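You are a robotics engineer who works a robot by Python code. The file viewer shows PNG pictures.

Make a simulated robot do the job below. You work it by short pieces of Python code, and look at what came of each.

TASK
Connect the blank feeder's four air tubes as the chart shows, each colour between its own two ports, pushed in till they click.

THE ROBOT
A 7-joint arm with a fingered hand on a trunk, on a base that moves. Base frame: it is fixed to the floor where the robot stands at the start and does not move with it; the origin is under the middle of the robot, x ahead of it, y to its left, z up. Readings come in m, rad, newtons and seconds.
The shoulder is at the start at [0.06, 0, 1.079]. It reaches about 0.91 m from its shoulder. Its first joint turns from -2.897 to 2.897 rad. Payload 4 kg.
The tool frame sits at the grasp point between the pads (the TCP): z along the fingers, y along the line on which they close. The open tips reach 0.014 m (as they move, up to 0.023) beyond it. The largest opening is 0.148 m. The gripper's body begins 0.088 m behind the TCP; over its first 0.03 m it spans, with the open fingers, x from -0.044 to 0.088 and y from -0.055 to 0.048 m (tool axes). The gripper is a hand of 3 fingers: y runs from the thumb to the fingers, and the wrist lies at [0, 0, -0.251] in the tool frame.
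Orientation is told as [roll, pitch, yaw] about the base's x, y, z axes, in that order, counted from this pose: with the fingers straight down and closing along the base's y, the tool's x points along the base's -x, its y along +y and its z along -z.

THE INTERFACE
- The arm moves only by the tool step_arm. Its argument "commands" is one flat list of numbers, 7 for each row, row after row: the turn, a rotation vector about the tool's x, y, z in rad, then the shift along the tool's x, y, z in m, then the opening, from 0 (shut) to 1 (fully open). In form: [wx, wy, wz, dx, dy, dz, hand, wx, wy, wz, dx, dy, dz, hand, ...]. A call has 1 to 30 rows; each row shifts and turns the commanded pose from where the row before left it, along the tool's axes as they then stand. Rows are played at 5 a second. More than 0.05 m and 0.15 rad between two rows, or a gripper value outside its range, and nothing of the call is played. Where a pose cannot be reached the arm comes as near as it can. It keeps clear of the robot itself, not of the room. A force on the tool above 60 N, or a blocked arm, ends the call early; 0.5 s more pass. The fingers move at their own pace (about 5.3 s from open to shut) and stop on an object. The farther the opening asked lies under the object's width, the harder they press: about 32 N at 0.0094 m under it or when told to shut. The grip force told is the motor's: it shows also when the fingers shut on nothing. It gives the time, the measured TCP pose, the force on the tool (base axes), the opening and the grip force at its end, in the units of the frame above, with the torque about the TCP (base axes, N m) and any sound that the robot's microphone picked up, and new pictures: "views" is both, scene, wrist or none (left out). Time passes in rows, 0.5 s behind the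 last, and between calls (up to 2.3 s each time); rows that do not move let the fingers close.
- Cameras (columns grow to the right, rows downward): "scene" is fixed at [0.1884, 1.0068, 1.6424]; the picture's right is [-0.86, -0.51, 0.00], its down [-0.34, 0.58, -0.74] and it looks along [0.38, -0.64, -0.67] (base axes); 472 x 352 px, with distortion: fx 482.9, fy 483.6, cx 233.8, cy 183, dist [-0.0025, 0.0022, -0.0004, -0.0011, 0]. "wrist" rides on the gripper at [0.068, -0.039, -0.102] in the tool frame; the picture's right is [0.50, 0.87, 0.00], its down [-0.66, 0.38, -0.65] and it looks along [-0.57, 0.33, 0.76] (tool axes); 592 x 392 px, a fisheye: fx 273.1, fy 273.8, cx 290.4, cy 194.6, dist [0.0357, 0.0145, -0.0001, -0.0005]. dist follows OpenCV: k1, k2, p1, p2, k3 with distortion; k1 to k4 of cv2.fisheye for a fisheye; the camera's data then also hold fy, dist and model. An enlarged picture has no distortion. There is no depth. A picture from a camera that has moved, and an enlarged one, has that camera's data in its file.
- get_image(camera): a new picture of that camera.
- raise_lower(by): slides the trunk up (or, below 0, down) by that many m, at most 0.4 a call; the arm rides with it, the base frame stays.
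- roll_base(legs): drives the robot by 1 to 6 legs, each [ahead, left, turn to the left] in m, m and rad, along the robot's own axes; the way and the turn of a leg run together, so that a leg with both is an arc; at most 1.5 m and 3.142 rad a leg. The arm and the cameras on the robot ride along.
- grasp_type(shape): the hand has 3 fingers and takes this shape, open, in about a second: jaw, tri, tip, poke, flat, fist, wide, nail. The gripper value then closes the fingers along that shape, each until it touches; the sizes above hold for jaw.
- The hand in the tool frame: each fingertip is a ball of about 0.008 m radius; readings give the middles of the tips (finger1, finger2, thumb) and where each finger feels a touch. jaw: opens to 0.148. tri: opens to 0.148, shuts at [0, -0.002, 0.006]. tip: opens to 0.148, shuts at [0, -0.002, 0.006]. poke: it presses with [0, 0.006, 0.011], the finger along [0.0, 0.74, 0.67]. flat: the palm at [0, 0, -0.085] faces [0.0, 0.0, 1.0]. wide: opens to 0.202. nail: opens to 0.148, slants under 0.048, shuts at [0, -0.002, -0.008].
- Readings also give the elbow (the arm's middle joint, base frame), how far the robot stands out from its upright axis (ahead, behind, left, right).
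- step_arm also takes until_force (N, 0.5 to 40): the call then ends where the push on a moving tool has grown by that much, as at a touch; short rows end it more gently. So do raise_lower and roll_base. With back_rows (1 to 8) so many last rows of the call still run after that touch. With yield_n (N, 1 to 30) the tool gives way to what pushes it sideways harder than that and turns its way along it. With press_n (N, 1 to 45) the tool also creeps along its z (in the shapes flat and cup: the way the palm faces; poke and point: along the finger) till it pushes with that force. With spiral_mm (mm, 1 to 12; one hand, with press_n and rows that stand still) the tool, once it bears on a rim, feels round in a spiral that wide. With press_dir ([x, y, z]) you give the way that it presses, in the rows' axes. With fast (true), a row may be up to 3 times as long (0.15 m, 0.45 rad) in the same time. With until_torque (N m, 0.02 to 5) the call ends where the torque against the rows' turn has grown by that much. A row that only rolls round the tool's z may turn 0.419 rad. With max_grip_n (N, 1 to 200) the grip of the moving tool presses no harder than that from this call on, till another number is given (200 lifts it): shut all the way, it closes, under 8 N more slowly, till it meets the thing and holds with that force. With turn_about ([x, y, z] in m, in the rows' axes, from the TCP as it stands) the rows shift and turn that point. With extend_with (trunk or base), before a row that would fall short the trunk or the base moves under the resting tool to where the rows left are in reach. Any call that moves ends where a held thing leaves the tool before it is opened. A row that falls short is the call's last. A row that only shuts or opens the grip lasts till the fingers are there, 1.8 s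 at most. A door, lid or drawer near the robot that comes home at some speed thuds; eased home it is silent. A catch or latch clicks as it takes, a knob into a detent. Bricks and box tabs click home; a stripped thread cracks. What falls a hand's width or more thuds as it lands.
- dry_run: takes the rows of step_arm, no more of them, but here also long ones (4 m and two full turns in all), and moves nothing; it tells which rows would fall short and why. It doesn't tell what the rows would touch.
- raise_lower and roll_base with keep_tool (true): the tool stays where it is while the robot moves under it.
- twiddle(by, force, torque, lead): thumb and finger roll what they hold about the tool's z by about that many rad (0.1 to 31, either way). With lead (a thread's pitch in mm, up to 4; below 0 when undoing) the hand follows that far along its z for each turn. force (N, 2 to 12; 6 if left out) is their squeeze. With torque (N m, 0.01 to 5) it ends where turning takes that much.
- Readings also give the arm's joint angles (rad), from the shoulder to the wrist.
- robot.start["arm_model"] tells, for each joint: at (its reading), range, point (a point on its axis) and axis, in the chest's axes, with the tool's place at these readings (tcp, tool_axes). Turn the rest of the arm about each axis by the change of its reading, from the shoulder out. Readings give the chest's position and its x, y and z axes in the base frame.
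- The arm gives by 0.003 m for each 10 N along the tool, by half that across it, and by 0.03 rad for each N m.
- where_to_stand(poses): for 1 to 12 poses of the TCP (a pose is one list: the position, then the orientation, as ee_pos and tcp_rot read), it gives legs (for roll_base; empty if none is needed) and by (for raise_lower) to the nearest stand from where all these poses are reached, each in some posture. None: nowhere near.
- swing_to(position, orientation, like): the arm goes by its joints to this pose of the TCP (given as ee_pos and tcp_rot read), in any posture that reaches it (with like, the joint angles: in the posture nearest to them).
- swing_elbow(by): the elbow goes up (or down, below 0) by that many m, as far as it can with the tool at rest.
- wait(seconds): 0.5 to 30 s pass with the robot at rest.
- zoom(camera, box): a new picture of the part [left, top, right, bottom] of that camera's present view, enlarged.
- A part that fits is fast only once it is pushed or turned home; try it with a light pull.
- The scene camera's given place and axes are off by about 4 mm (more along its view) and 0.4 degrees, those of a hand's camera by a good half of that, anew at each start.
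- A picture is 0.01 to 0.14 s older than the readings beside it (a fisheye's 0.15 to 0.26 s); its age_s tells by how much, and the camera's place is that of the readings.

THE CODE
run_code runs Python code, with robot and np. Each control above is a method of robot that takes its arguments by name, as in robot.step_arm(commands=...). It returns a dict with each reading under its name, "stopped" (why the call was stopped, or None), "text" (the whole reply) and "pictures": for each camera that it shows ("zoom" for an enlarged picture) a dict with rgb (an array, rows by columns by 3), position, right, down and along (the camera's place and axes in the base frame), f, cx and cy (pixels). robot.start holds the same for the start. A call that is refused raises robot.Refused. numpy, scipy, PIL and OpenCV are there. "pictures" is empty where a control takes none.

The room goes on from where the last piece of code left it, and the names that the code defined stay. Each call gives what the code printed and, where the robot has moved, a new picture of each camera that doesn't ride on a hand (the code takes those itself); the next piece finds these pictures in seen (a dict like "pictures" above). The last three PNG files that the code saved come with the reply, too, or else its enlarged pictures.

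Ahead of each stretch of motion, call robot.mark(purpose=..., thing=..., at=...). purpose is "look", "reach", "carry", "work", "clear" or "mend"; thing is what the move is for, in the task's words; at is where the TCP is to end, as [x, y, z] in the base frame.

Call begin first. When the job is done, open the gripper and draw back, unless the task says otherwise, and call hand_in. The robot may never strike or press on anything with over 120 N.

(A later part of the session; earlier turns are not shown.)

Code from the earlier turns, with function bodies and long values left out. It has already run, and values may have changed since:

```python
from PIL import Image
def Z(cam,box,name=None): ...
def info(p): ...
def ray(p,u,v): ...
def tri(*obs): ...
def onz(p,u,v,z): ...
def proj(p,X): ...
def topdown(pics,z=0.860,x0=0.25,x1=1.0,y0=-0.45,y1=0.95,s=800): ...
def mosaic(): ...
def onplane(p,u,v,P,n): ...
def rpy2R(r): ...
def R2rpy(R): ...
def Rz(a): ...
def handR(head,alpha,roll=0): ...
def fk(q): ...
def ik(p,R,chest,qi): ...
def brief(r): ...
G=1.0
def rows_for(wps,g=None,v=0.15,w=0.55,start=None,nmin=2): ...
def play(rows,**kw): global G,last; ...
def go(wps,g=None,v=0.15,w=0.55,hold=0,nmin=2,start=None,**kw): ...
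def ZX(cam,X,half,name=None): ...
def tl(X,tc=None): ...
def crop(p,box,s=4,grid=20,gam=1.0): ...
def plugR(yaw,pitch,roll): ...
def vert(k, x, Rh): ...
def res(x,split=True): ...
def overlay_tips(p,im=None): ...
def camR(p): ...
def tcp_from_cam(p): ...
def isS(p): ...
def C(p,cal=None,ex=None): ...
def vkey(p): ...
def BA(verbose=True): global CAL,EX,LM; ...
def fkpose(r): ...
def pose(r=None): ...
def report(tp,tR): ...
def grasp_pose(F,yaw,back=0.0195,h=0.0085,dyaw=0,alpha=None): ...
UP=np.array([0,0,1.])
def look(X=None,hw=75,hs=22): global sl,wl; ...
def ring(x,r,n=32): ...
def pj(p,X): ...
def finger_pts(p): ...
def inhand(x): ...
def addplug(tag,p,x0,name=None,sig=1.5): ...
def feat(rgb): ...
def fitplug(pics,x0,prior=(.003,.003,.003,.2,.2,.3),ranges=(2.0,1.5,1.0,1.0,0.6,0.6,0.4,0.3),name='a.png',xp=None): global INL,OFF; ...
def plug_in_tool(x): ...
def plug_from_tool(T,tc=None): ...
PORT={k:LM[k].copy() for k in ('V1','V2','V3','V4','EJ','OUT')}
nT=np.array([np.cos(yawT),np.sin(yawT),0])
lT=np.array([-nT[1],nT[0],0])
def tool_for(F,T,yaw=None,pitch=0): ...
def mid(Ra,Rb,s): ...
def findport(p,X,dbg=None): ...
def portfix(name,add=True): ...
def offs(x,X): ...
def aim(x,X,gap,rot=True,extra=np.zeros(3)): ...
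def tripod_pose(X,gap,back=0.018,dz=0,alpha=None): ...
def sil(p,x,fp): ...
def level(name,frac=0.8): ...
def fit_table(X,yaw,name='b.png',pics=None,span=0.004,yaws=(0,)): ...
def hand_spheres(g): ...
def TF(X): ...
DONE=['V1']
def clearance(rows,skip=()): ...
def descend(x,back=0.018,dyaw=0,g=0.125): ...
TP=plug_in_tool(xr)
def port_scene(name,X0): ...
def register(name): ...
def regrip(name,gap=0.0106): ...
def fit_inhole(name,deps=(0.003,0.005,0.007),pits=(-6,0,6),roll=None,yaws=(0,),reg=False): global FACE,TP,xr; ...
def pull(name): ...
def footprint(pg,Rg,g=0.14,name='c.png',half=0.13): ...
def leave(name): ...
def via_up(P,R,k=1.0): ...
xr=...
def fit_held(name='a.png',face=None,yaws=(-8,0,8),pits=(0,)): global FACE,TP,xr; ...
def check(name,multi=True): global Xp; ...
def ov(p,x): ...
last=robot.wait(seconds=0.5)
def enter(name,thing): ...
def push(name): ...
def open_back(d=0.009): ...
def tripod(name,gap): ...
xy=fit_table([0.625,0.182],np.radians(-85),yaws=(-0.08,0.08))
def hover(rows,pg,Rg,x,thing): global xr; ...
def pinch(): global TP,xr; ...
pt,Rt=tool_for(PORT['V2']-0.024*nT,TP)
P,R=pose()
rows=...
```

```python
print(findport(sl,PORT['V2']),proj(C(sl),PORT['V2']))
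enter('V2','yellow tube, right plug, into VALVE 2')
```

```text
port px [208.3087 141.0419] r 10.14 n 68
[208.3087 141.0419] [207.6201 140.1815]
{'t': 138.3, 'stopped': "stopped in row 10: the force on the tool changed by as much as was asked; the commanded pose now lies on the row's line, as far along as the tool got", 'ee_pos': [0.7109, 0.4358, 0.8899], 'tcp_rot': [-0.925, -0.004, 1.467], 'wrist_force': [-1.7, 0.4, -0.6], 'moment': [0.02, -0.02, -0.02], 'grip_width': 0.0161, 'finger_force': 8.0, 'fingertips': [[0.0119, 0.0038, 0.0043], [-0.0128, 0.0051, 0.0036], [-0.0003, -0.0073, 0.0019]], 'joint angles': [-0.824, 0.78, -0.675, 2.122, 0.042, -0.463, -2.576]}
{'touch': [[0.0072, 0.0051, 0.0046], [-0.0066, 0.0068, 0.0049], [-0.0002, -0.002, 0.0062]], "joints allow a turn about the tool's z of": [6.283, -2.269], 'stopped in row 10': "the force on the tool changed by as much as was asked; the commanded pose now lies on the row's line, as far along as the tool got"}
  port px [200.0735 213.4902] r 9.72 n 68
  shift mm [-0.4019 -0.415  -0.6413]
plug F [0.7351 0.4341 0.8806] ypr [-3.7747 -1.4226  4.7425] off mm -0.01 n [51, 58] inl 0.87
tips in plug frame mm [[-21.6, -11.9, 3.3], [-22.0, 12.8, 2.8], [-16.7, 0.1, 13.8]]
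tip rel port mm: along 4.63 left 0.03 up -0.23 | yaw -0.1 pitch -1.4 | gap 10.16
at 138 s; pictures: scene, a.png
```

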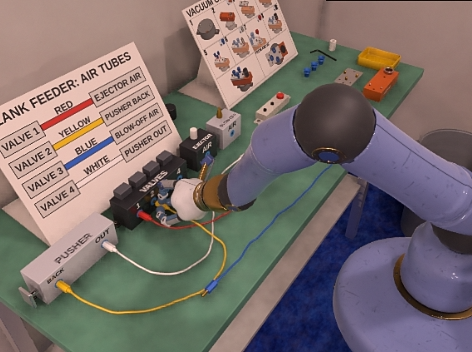

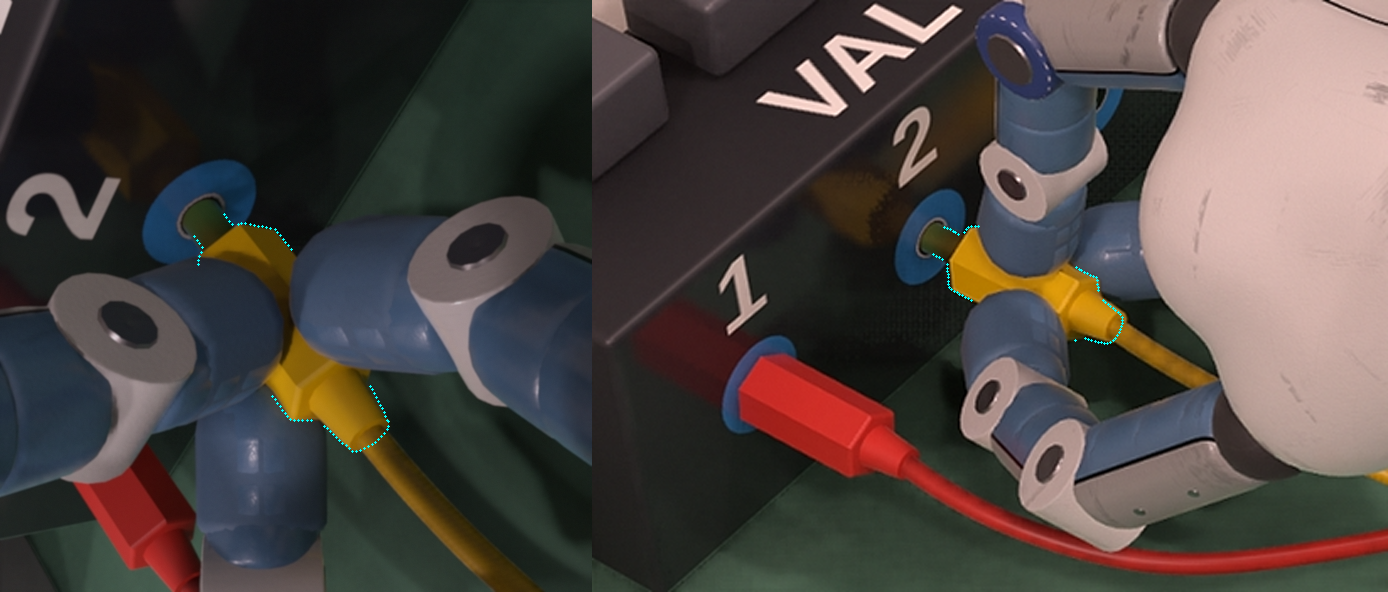

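```python
def push(name):
    P,R=pose()
    go([(P+0.009*nT-0.0004*UP,R)],g=0.03,v=0.018,until_force=14,max_grip_n=11)
    if last['stopped']: return
    P,R=pose()
    go([(P+0.011*nT+0.0003*UP,R)],g=0.0,v=0.018,until_force=14,max_grip_n=16)
push('V2')
fit_inhole('V2',deps=(0.009,0.012,0.0145),pits=(0,))
```

```text
{'t': 139.3, 'stopped': None, 'ee_pos': [0.717, 0.434, 0.8901], 'tcp_rot': [-0.923, -0.003, 1.47], 'wrist_force': [-7.0, 0.3, 1.3], 'moment': [-0.03, 0.05, -0.01], 'grip_width': 0.0148, 'finger_force': 11.1, 'fingertips': [[0.012, 0.0048, 0.0038], [-0.0124, 0.0055, 0.0034], [-0.0005, -0.006, 0.0025]], 'joint angles': [-0.808, 0.787, -0.67, 2.098, 0.03, -0.449, -2.569]}
{'touch': [[0.007, 0.006, 0.0051], [-0.0074, 0.0053, 0.0045], [0.0005, -0.0012, 0.005]], "joints allow a turn about the tool's z of": [6.283, -2.269]}
{'t': 140.6, 'stopped': None, 'ee_pos': [0.7252, 0.4354, 0.8901], 'tcp_rot': [-0.92, -0.001, 1.47], 'wrist_force': [-13.2, 1.8, 1.5], 'moment': [0.01, 0.12, 0.02], 'grip_width': 0.0152, 'finger_force': 15.8, 'fingertips': [[0.0112, 0.004, 0.0035], [-0.0105, 0.005, 0.003], [-0.0003, -0.0028, -0.0008]], 'joint angles': [-0.785, 0.794, -0.66, 2.061, 0.012, -0.424, -2.562]}
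{'touch': [[0.0063, 0.0053, 0.0076], [-0.0062, 0.0075, 0.0076], None], "joints allow a turn about the tool's z of": [6.283, -2.269]}
plug F [0.7405 0.4334 0.8815] ypr [-3.6114  3.6714  2.6405] off mm 0.98 n [44, 41] inl 0.89
tips in plug frame mm [[-13.8, -10.7, 4.8], [-14.0, 11.0, 4.4], [-12.2, 0.7, 12.8]]
tip rel port mm: along 10.07 left -0.36 up 1.96 | yaw 0.0 pitch 3.7 | gap 4.70
at 141 s; pictures: scene, a.png
```

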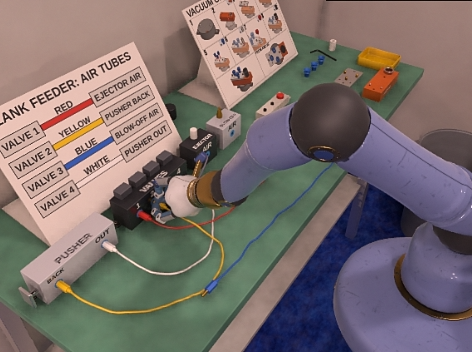

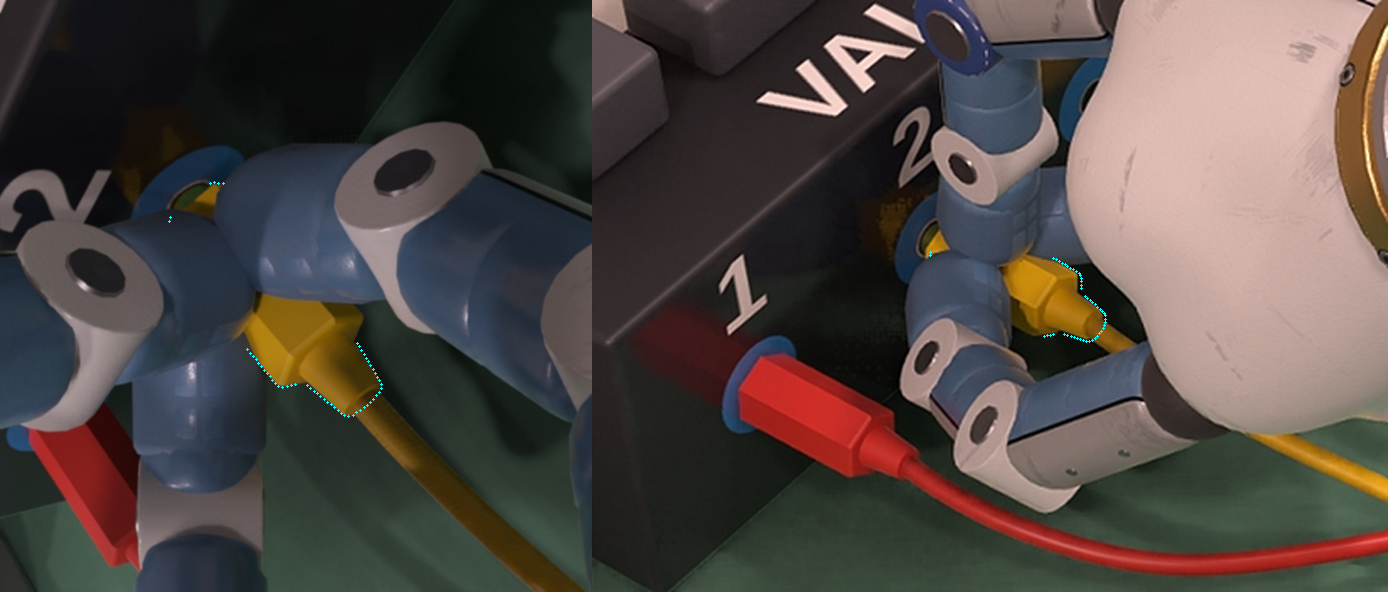

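```python
def unload_open(name,d=0.008,g=0.16):
    P,R=pose();f=-np.array(last['wrist_force'])@nT;s0=R.T@(-f*0.0005*nT);s=R.T@(-d*nT+0.001*UP)
    play([np.r_[0,0,0,s0*0.5,G],np.r_[0,0,0,s0*0.5,0.11],np.r_[0,0,0,s*0.5,g],np.r_[0,0,0,s*0.5,g],np.r_[np.zeros(6),g]],max_grip_n=3)
def tripod(name,gap,alpha=22):
    pt,Rt=tripod_pose(PORT[name],gap,back=0.0185,dz=0.001,alpha=np.radians(alpha))
    rows=rows_for([(pt,Rt)],g=0.15,v=0.03,w=0.35);clearance(rows);play(rows+[np.r_[np.zeros(6),0.15]]);report(pt,Rt)
    fit_inhole(name,deps=(0.0148-gap,),pits=(0,))
robot.mark(purpose='work',thing='yellow tube, right plug, into VALVE 2',at=tripod_pose(PORT['V2'],0.0)[0].tolist())
unload_open('V2',d=0.006,g=0.19)
t=last.get('touch')
if not t or (t[0] is None and t[1] is None): tripod('V2',0.0045,28)
else: look()
```

```text
{'t': 142.1, 'stopped': None, 'ee_pos': [0.7185, 0.435, 0.8897], 'tcp_rot': [-0.928, -0.003, 1.467], 'wrist_force': [-0.6, -0.5, -0.6], 'moment': [-0.03, -0.01, 0.03], 'grip_width': 0.029, 'finger_force': 0.0, 'fingertips': [[0.0191, 0.01, 0.0049], [-0.0194, 0.0106, 0.0052], [-0.0006, -0.0203, 0.0045]], 'joint angles': [-0.81, 0.789, -0.675, 2.096, 0.026, -0.449, -2.564]}
{"joints allow a turn about the tool's z of": [6.283, -2.269]}
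3 rows; clearance {'table': (12.4, 2), 'blocks': (1.3, 0), 'caps': (19.3, 0), 'V1': (-7.1, 0)}
{'t': 143.4, 'stopped': None, 'ee_pos': [0.7165, 0.4364, 0.8838], 'tcp_rot': [-1.085, 0.0, 1.503], 'wrist_force': [0.7, -0.4, 0.2], 'moment': [0.02, 0.01, 0.01], 'grip_width': 0.0224, 'finger_force': 0.1, 'fingertips': [[0.0151, 0.01, 0.0061], [-0.0168, 0.0097, 0.0057], [-0.0006, -0.0191, 0.0058]], 'joint angles': [-0.862, 0.902, -0.705, 2.164, 0.133, -0.724, -2.567]}
{"joints allow a turn about the tool's z of": [6.283, -2.094]}
err mm [-0.4631  0.6429  0.9618] deg [ 0.0306 -0.0791 -0.165 ] | ee-cam [-0.0895  0.7956 -2.2179] fk-cam [-1.4871 -0.0578 -0.6989]
plug F [0.7395 0.4348 0.8806] ypr [-2.5311  0.3937  3.7905] off mm 0.22 n [79, 76] inl 0.94
tips in plug frame mm [[-22.7, -15.0, -6.9], [-22.2, 16.9, -6.4], [-8.8, 0.4, 18.9]]
tip rel port mm: along 9.00 left 1.27 up 0.21 | yaw 1.1 pitch 0.4 | gap 5.80
at 143 s; pictures: scene, a.png
```

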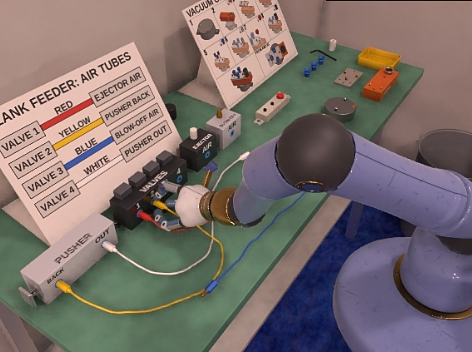

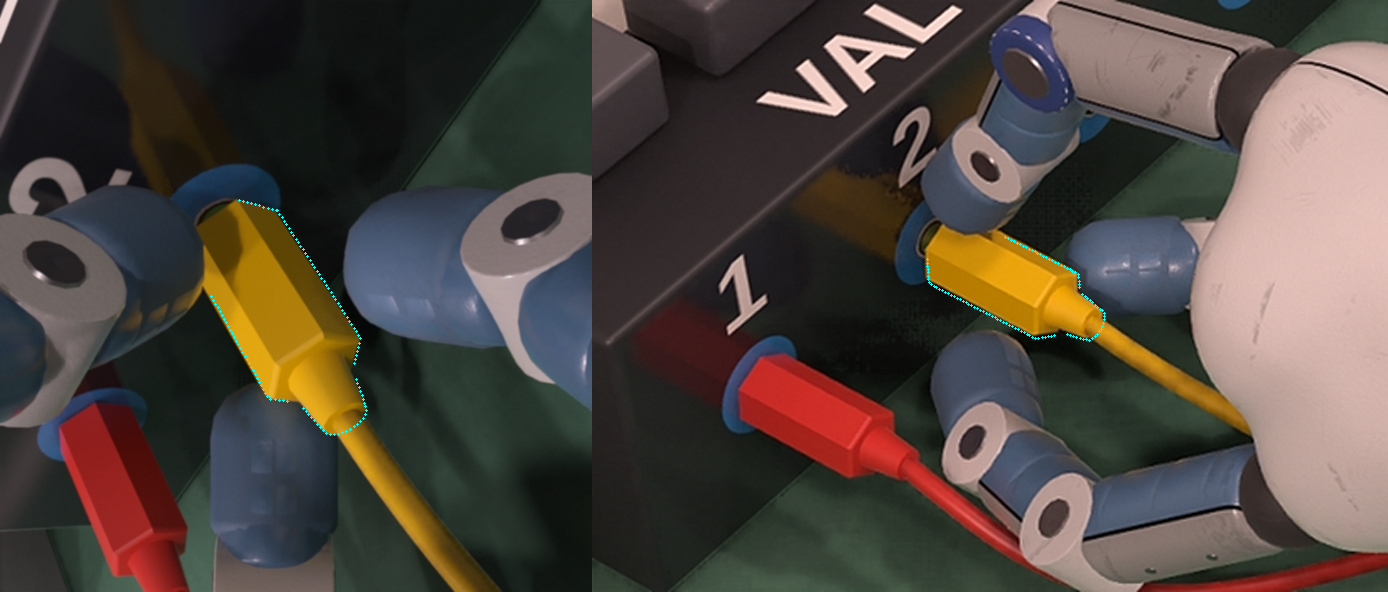

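```python
def home(name,gap):
    P,R=pose();T=np.array([plugR(xr[3],0,0).T@(P+R@t-xr[:3]) for t in np.array(last['fingertips'])[:2]]);l=np.clip(T[:,1].mean(),-0.0015,0.0015)
    go([(P-l*lT+0.0005*UP,R)],g=0.0,hold=2,max_grip_n=26)
    P,R=pose()
    go([(P+(gap+0.0105)*nT,R)],v=0.014,until_force=22,max_grip_n=30)
    h=last.get('heard')
    if h:
        F=np.array(last['wrist_force']);P,R=pose()
        go([(P-(7-F@nT)*0.00048*nT,R)],v=0.018,hold=2);print('moved mm',(pose()[0]-P)@nT*1e3)
    fit_inhole(name,deps=(0.011,0.0145),pits=(0,));return h
h=home('V2',0.005)
```

```text
{'t': 145.2, 'stopped': None, 'ee_pos': [0.7163, 0.4358, 0.8859], 'tcp_rot': [-1.085, -0.001, 1.507], 'wrist_force': [1.5, 2.7, 1.2], 'moment': [-0.05, -0.09, 0.04], 'grip_width': 0.0093, 'finger_force': 26.2, 'fingertips': [[0.011, 0.0051, 0.0067], [-0.0111, 0.0059, 0.0054], [0.0005, -0.0115, 0.0048]], 'joint angles': [-0.862, 0.904, -0.705, 2.168, 0.131, -0.73, -2.566]}
{'mean force': [1.55, 1.31, 1.31], 'touch': [[0.0074, 0.0037, 0.0046], [-0.0064, 0.0035, 0.0049], [-0.0007, -0.0071, 0.007]], "joints allow a turn about the tool's z of": [6.283, -2.094]}
{'t': 147.0, 'stopped': None, 'ee_pos': [0.7221, 0.4354, 0.8853], 'tcp_rot': [-1.079, 0.003, 1.505], 'wrist_force': [-19.4, 3.7, 3.9], 'moment': [0.01, -0.01, 0.01], 'grip_width': 0.0111, 'finger_force': 30.2, 'fingertips': [[0.0114, 0.0059, 0.0052], [-0.0105, 0.0069, 0.0045], [-0.0001, -0.0085, 0.0034]], 'joint angles': [-0.848, 0.909, -0.705, 2.135, 0.117, -0.7, -2.562]}
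{'touch': [[0.0071, 0.0053, 0.0049], [-0.0069, 0.005, 0.0054], [-0.0004, -0.0045, 0.0049]], "joints allow a turn about the tool's z of": [6.283, -2.094], 'heard': 'snap'}
{'t': 148.5, 'stopped': None, 'ee_pos': [0.7212, 0.4353, 0.8851], 'tcp_rot': [-1.084, 0.0, 1.505], 'wrist_force': [6.7, 1.4, 1.2], 'moment': [0.03, -0.12, 0.02], 'grip_width': 0.0104, 'finger_force': 30.0, 'fingertips': [[0.0107, 0.0057, 0.0061], [-0.0121, 0.0055, 0.0063], [-0.0002, -0.0096, 0.0042]], 'joint angles': [-0.86, 0.909, -0.71, 2.152, 0.129, -0.719, -2.56]}
{'mean force': [5.66, 1.39, 1.76], 'touch': [[0.007, 0.0041, 0.0051], [-0.007, 0.0049, 0.0049], [-0.0004, -0.0059, 0.0061]], "joints allow a turn about the tool's z of": [6.283, -2.094]}
moved mm -1.7750559368183418
plug F [0.7436 0.4346 0.8815] ypr [-1.87   -0.5353  5.7843] off mm 0.25 n [46, 49] inl 0.95
tips in plug frame mm [[-19.6, -10.7, -3.9], [-18.6, 12.1, -3.8], [-14.0, 0.0, 10.6]]
tip rel port mm: along 13.03 left 1.52 up 0.89 | yaw 1.8 pitch -0.5 | gap 1.76
at 149 s; pictures: scene, a.png
```

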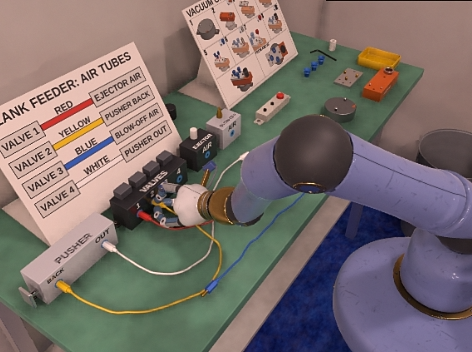

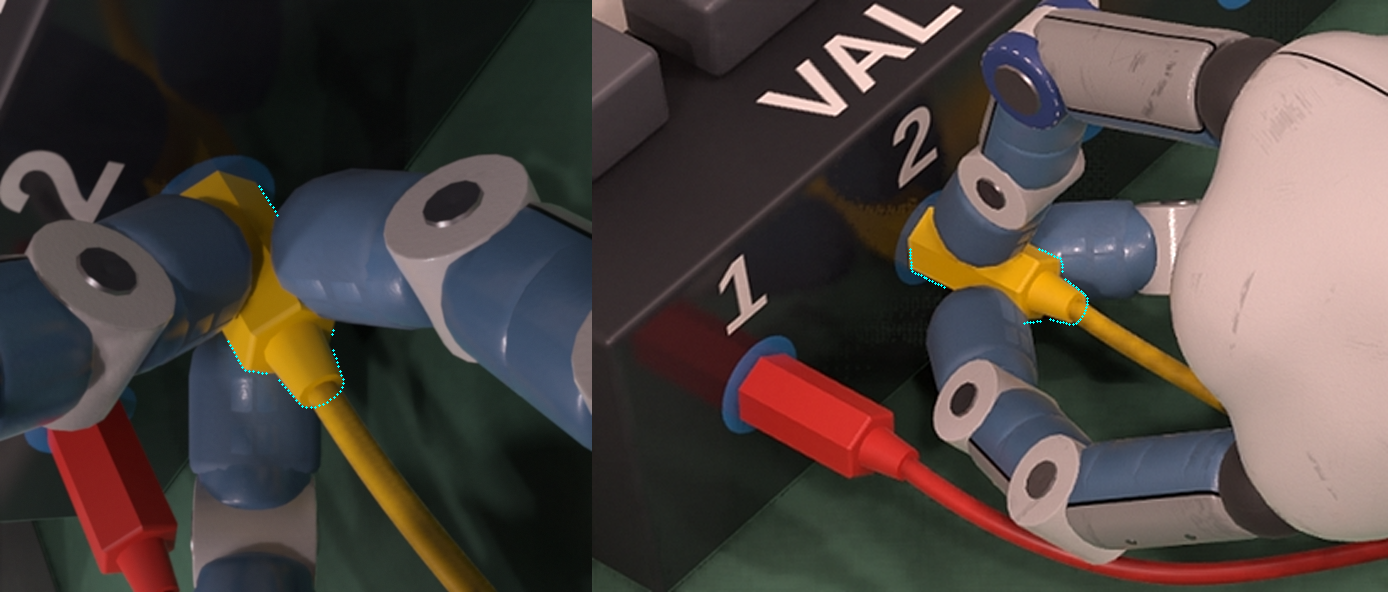

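```python
def letgo(thing,g=0.165):
    robot.mark(purpose='clear',thing=thing,at=via_up(*pose())[0].tolist())
    play([np.r_[np.zeros(6),g]]*2,max_grip_n=8);return not last.get('touch')
xw=np.array([0.6605,0.1478,0.8573,np.radians(-105),0,0])
pg,Rg=grasp_pose(xw[:2],xw[3],back=0.019,h=0.0095,dyaw=np.radians(11))
if letgo('yellow tube, right plug'):
    P,R=pose()
    rows=rows_for([via_up(P,R),([0.685,0.37,0.935],mid(R,Rg,0.2)),(pg+[-0.003,0.025,0.05],mid(R,Rg,0.95)),(pg+0.02*UP,Rg)],g=0.155,v=0.14,w=0.5)
    clearance(rows+rows_for([(pg,Rg)],g=0.15,start=(pg+0.02*UP,Rg)));DONE.append('V2')
    hover(rows,pg,Rg,xw,'white tube, right plug')
else: look()
```

```text
{'t': 150.1, 'stopped': None, 'ee_pos': [0.7205, 0.4339, 0.8854], 'tcp_rot': [-1.084, -0.001, 1.505], 'wrist_force': [0.4, 0.1, 0.0], 'moment': [0.03, 0.02, 0.04], 'grip_width': 0.0263, 'finger_force': 0.0, 'fingertips': [[0.0182, 0.0102, 0.0058], [-0.02, 0.0114, 0.0055], [0.0005, -0.0199, 0.0058]], 'joint angles': [-0.859, 0.908, -0.71, 2.15, 0.124, -0.716, -2.559]}
{'mean force': [0.83, 0.21, 0.28], "joints allow a turn about the tool's z of": [6.283, -2.094]}
22 rows; clearance {'table': (-0.6, 21), 'blocks': (4.1, 0), 'caps': (22.1, 0), 'knobs': (24.3, 19), 'V1': (-6.2, 0)}
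{'t': 154.7, 'stopped': None, 'ee_pos': [0.6624, 0.1673, 0.8879], 'tcp_rot': [-0.924, 0.002, -0.069], 'wrist_force': [0.3, -0.7, -0.8], 'moment': [0.0, 0.01, 0.01], 'grip_width': 0.0216, 'finger_force': 0.1, 'fingertips': [[0.0169, 0.0094, 0.0064], [-0.017, 0.0098, 0.0061], [0.0001, -0.0196, 0.006]], 'joint angles': [-0.73, 1.557, -1.435, 1.477, 0.677, 0.958, -1.902]}
{"joints allow a turn about the tool's z of": [5.061, -2.094]}
err mm [-2.2495  0.8229  0.4133] deg [0.0818 0.0427 0.0732] | ee-cam [-1.1812  0.0705 -2.421 ] fk-cam [ 0.2203 -0.0412 -1.8387]
plug F [0.6602 0.1516 0.858 ] ypr [-105.8954    0.4033    3.9866] off mm 0.73 n [109, 22] inl 0.96
tips in plug frame mm [[-12.8, -18.1, 20.3], [-20.3, 15.0, 20.1], [0.7, 2.0, 43.5]]
at 155 s; pictures: scene, a.png
```

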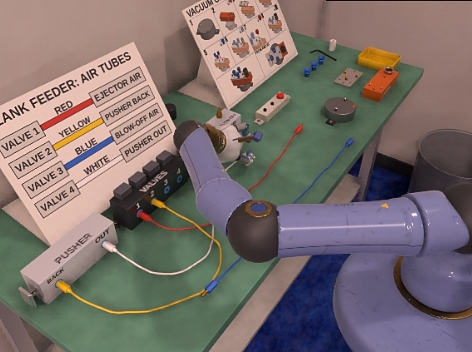

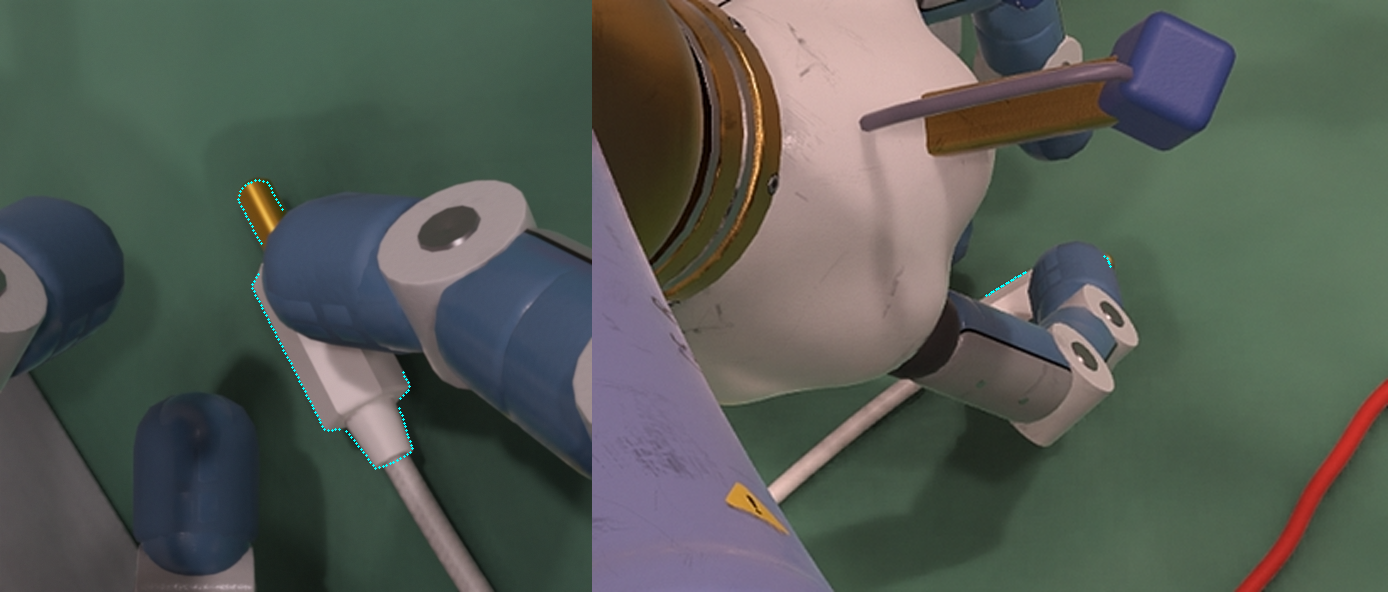

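```python
xr[:2]+=[0.0004,-0.0004]
descend(xr,0.0185,np.radians(8),g=0.13);pinch()
```

```text
{'t': 157.5, 'stopped': "stopped in row 10: the force on the tool changed by as much as was asked; the commanded pose now lies on the row's line, as far along as the tool got", 'ee_pos': [0.6644, 0.1692, 0.8693], 'tcp_rot': [-0.927, 0.002, -0.135], 'wrist_force': [-0.1, -0.7, 1.3], 'moment': [0.02, -0.01, -0.03], 'grip_width': 0.0193, 'finger_force': 0.0, 'fingertips': [[0.0159, 0.0079, 0.006], [-0.0147, 0.0078, 0.004], [-0.0004, -0.0185, 0.0058]], 'joint angles': [-0.686, 1.6, -1.424, 1.381, 0.665, 1.035, -1.803]}
{'touch': [[0.0174, 0.015, 0.0112], [-0.019, 0.015, 0.0115], None], "joints allow a turn about the tool's z of": [5.061, -2.094], 'stopped in row 10': "the force on the tool changed by as much as was asked; the commanded pose now lies on the row's line, as far along as the tool got"}
err mm [ 1.221  -0.2302  0.6924] deg [-0.0859  0.0315  0.2389] | ee-cam [-3.1648  0.2433 -0.7396] fk-cam [-0.8582 -0.1577 -2.18  ]
plug F [0.6629 0.1502 0.8578] ypr [-106.4999    1.2335   -4.1647] off mm 2.81 n [126, 131] inl 0.96
tips in plug frame mm [[-16.6, -17.6, 2.4], [-22.8, 12.4, 3.8], [-3.1, 0.9, 23.3]]
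{'t': 158.6, 'stopped': None, 'ee_pos': [0.6644, 0.1691, 0.869], 'tcp_rot': [-0.927, 0.002, -0.135], 'wrist_force': [0.1, 0.0, 1.0], 'moment': [0.01, 0.03, -0.01], 'grip_width': 0.0088, 'finger_force': 0.1, 'fingertips': [[0.0135, 0.0067, 0.0074], [-0.0134, 0.0066, 0.0073], [-0.0003, -0.0126, 0.0065]], 'joint angles': [-0.686, 1.6, -1.424, 1.381, 0.665, 1.035, -1.803]}
{'mean force': [-0.25, 0.13, 0.64], 'touch': [[0.0072, 0.007, 0.0078], [-0.0071, 0.0074, 0.0061], None], "joints allow a turn about the tool's z of": [5.061, -2.094]}
plug F [0.6624 0.1491 0.8593] ypr [-102.8659   -0.6507   -8.799 ] off mm -1.20 n [110, 24] inl 0.94
tips in plug frame mm [[-17.2, -13.6, 0.1], [-19.7, 13.2, 0.2], [-7.8, 1.1, 16.2]]
at 159 s; pictures: scene, b.png, a.png
```

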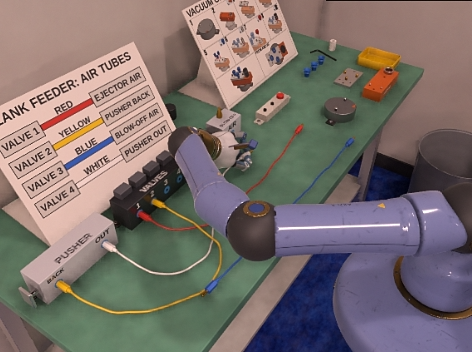

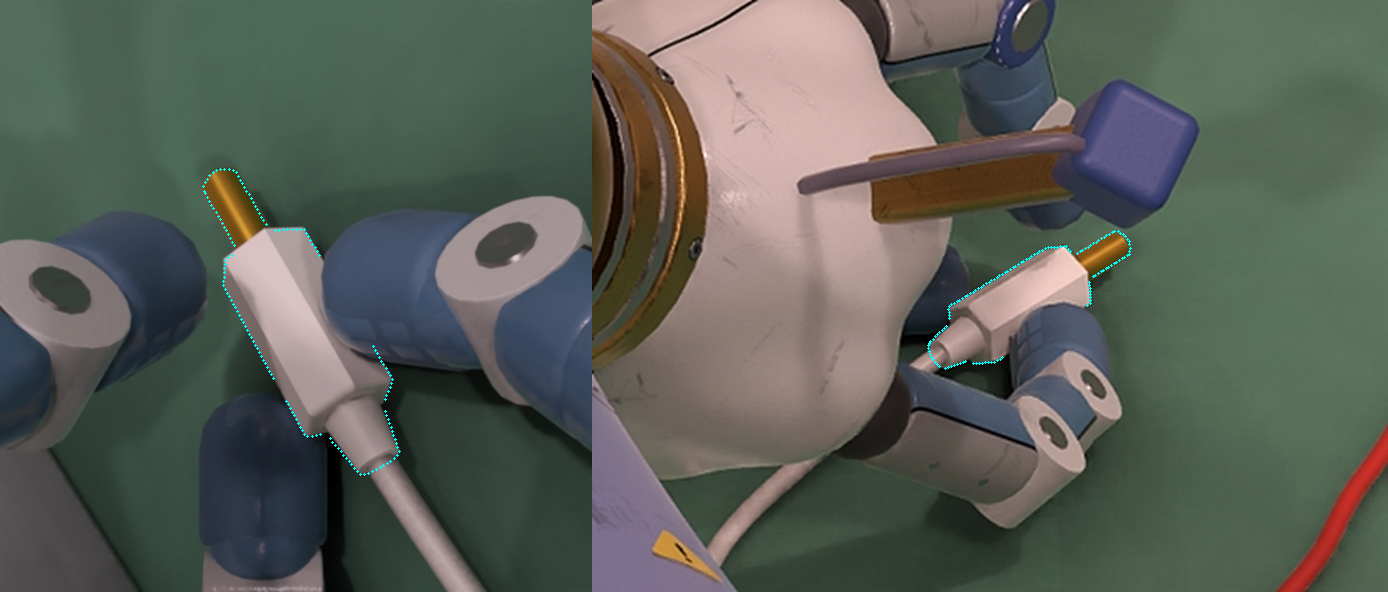

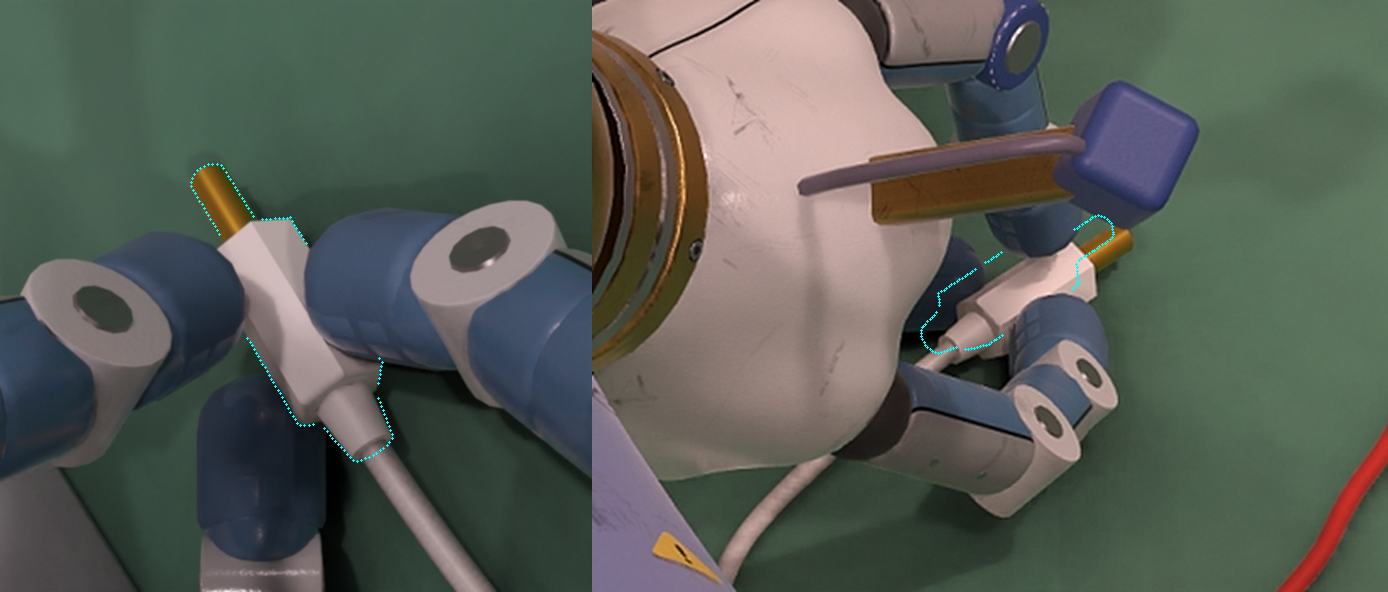

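```python
play([np.r_[np.zeros(6),0.03]]*2,max_grip_n=8)
look();fit_held()
```

```text
{'t': 159.5, 'stopped': None, 'ee_pos': [0.6644, 0.1691, 0.8693], 'tcp_rot': [-0.927, 0.002, -0.135], 'wrist_force': [-0.4, -0.3, 1.8], 'moment': [-0.01, -0.01, 0.0], 'grip_width': 0.008, 'finger_force': 8.2, 'fingertips': [[0.011, 0.0022, 0.0056], [-0.0108, 0.0023, 0.0046], [-0.0004, -0.0055, 0.003]], 'joint angles': [-0.686, 1.6, -1.424, 1.381, 0.665, 1.035, -1.803]}
{'mean force': [-0.13, 0.33, 0.47], 'touch': [[0.0063, 0.0038, 0.0095], [-0.0065, 0.003, 0.0088], None], "joints allow a turn about the tool's z of": [5.061, -2.094]}
plug F [0.6637 0.1479 0.8589] ypr [-99.8645   0.0083  -8.5156] off mm 0.42 n [75, 8] inl 0.95
tips in plug frame mm [[-17.6, -11.7, 5.7], [-19.3, 10.0, 6.2], [-15.5, -0.2, 13.4]]
at 160 s; pictures: scene, a.png
```

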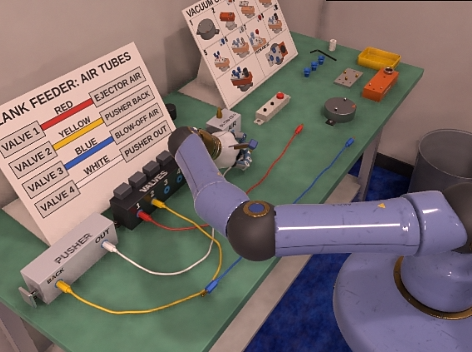

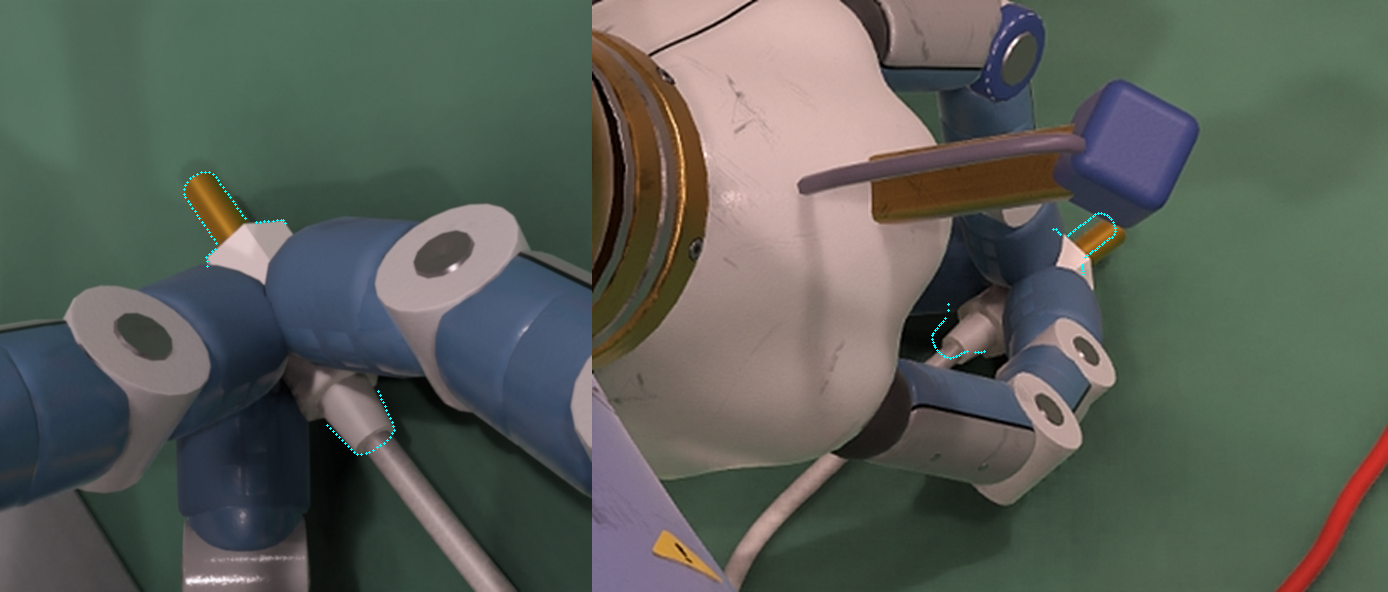

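```python
robot.mark(purpose='mend',thing='white tube, right plug',at=pose()[0].tolist())
play([np.r_[np.zeros(6),0.12]]*2)
xr[2]=0.8578;xr[4]=0
if not last.get('touch'): pinch()
else: look();xr=fitplug([wl],xr,prior=(.003,.003,.0005,.1,.01,.2));inhand(xr)
```

```text
{'t': 160.8, 'stopped': None, 'ee_pos': [0.6657, 0.1696, 0.8695], 'tcp_rot': [-0.929, 0.001, -0.136], 'wrist_force': [0.1, -0.4, 3.6], 'moment': [0.03, 0.0, 0.01], 'grip_width': 0.0184, 'finger_force': 0.1, 'fingertips': [[0.016, 0.009, 0.0062], [-0.0152, 0.0088, 0.006], [0.0, -0.0173, 0.0061]], 'joint angles': [-0.686, 1.599, -1.424, 1.381, 0.665, 1.035, -1.803]}
{'mean force': [0.17, -0.28, 1.43], 'touch': [[0.0173, 0.0163, 0.0112], [-0.0177, 0.0157, 0.0116], None], "joints allow a turn about the tool's z of": [5.061, -2.094]}
plug F [0.6637 0.1482 0.859 ] ypr [-100.119    -0.067    -5.0364] off mm 0.00 n [134] inl 0.99
tips in plug frame mm [[-21.0, -16.4, 0.3], [-22.4, 14.7, 0.6], [-6.0, 0.2, 21.4]]
at 161 s; pictures: scene, a.png
```

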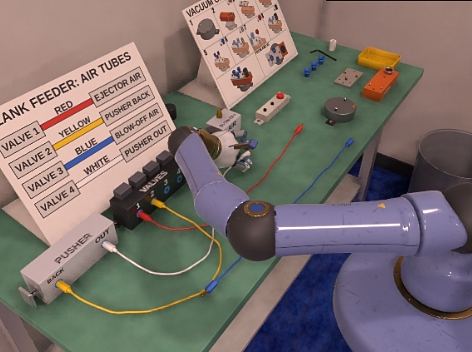

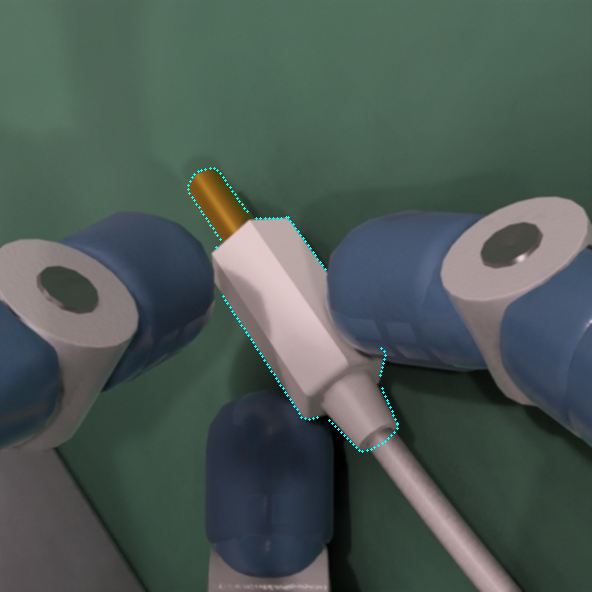

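```python
P,R=pose();Q=plugR(xr[3],0,0)
go([(P+Q@[0.0015,0.0006,0.0008],R)],nmin=2);print(pose()[0]-P)
pinch()
```

```text
{'t': 161.6, 'stopped': None, 'ee_pos': [0.6659, 0.1682, 0.8694], 'tcp_rot': [-0.926, 0.001, -0.135], 'wrist_force': [0.1, 0.7, 1.8], 'moment': [0.0, -0.01, 0.02], 'grip_width': 0.018, 'finger_force': 0.0, 'fingertips': [[0.016, 0.009, 0.0062], [-0.0152, 0.0088, 0.006], [0.0, -0.0173, 0.0061]], 'joint angles': [-0.682, 1.597, -1.424, 1.379, 0.663, 1.033, -1.805]}
{'touch': [[0.0163, 0.0146, 0.0115], [-0.0172, 0.0161, 0.0109], None], "joints allow a turn about the tool's z of": [5.061, -2.094]}
[-0.0012 -0.0016 -0.0006]
plug F [0.6611 0.1477 0.8587] ypr [-100.8376    0.4652   -5.0571] off mm 0.09 n [124, 129] inl 0.99
tips in plug frame mm [[-20.0, -15.2, 0.2], [-21.7, 15.9, 0.4], [-5.0, 1.7, 21.1]]
{'t': 162.8, 'stopped': None, 'ee_pos': [0.6662, 0.1679, 0.869], 'tcp_rot': [-0.926, 0.001, -0.135], 'wrist_force': [0.3, 0.0, 0.3], 'moment': [0.0, 0.02, -0.04], 'grip_width': 0.0157, 'finger_force': 8.3, 'fingertips': [[0.0131, 0.0041, 0.0037], [-0.0126, 0.0041, 0.0045], [0.0004, -0.0091, 0.0019]], 'joint angles': [-0.682, 1.599, -1.424, 1.379, 0.663, 1.033, -1.805]}
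{'mean force': [-0.11, -0.02, 0.4], 'touch': [[0.0084, 0.0041, 0.0049], [-0.0057, 0.0036, 0.0052], [0.0008, -0.0043, 0.0067]], "joints allow a turn about the tool's z of": [5.061, -2.094]}
plug F [0.6608 0.1466 0.8627] ypr [-99.4488  -0.9909  -1.6894] off mm 0.06 n [87, 71] inl 0.89
tips in plug frame mm [[-20.5, -11.3, 0.7], [-20.6, 14.4, 0.1], [-14.5, 1.6, 12.4]]
at 163 s; pictures: scene, b.png, a.png
```

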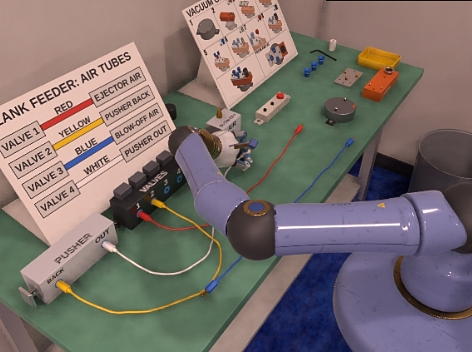

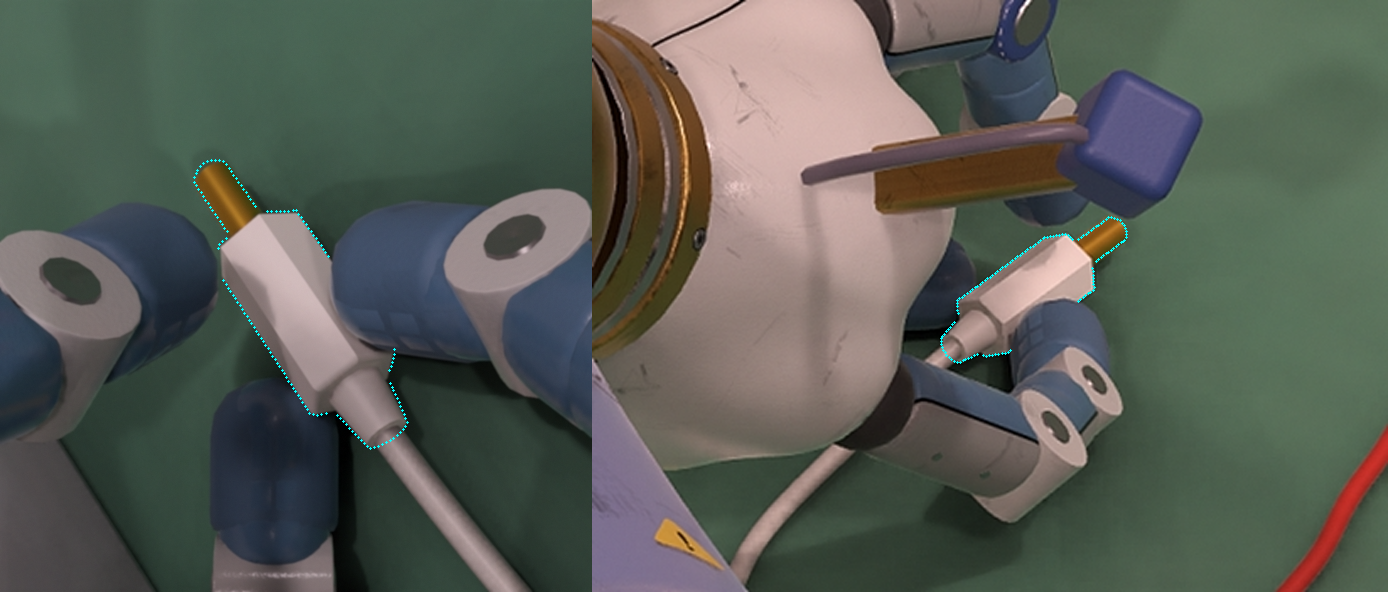

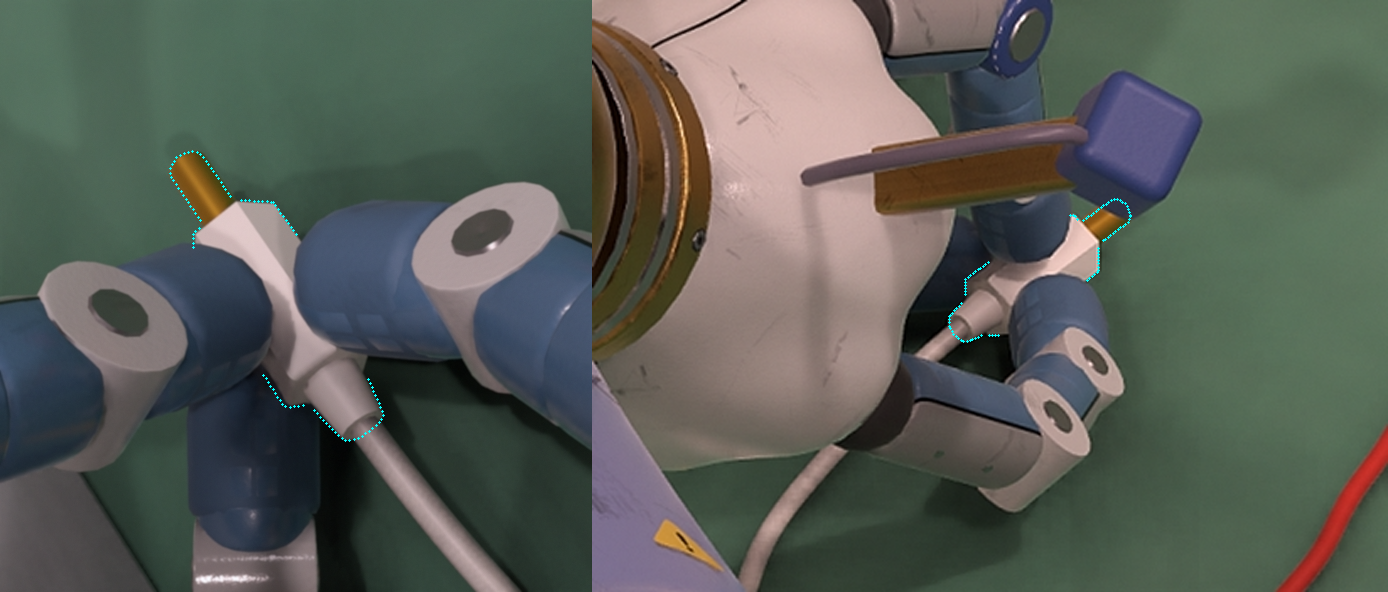

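```python
def refresh(name):
    p=ZX('scene',PORT[name],22);u=findport(p,PORT[name]);X=onz(C(p),*u,0.8805)
    if np.linalg.norm(X-PORT[name])<0.0012: PORT[name]=X
pt,Rt=tool_for(PORT['V4']-0.024*nT,TP);P,R=pose()
robot.mark(purpose='carry',thing='white tube, right plug, to VALVE 4',at=pt.tolist())
rows=rows_for([(P+[-0.003,0.001,0.018],R),([0.64,0.20,0.90],mid(R,Rt,0.6)),([0.665,0.28,0.90],Rt),(pt-0.012*nT+0.005*UP-0.01*lT,Rt),(pt,Rt)],v=0.11,w=0.55)
d=robot.dry_run(commands=np.concatenate(rows[:30]).tolist())['text'];print(d)
if clearance(rows)>0 and d.startswith('every row'):
    play(rows+[np.r_[np.zeros(6),G]]*2);refresh('V4');check('V4')
    MP=[C(p) for p in mosaic()];Image.fromarray(topdown(MP,z=0.853)).save('c.png')
```

```text
every row is in reach
fingertips at the last pose, as now bent (base frame): [[0.694, 0.334, 0.882], [0.695, 0.359, 0.882], [0.701, 0.346, 0.893]]
23 rows; clearance {'table': (10.3, 0), 'blocks': (4.3, 0), 'knobs': (24.3, 0)}
{'t': 167.9, 'stopped': None, 'ee_pos': [0.6937, 0.3465, 0.8867], 'tcp_rot': [-0.942, 0.003, 1.534], 'wrist_force': [0.6, -0.1, -1.3], 'moment': [0.0, -0.03, 0.03], 'grip_width': 0.0156, 'finger_force': 8.2, 'fingertips': [[0.0133, 0.0059, 0.0049], [-0.0111, 0.0039, 0.0034], [0.0004, -0.0091, 0.0019]], 'joint angles': [-0.476, 0.71, -0.557, 2.238, -0.23, -0.695, -2.637]}
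{'mean force': [-0.03, -0.05, -0.34], 'touch': [[0.0078, 0.0047, 0.005], [-0.0059, 0.0044, 0.0049], [0.0015, -0.0036, 0.007]], "joints allow a turn about the tool's z of": [6.283, -1.92]}
  port px [259.1381 165.5992] r 10.04 n 74
  port px [242.7298 254.5195] r 9.92 n 82
  shift mm [ 1.6857 -1.062   1.1554]
plug F [0.7179 0.3446 0.88  ] ypr [-3.023   1.5552  1.7921] off mm 0.65 n [71, 99] inl 0.88
tips in plug frame mm [[-22.9, -11.6, -1.0], [-23.3, 12.8, 1.5], [-16.3, 1.4, 12.7]]
tip rel port mm: along -6.53 left 1.33 up -0.08 | yaw 0.6 pitch 1.6 | gap 21.33
at 168 s; pictures: scene, a.png, c.png
```

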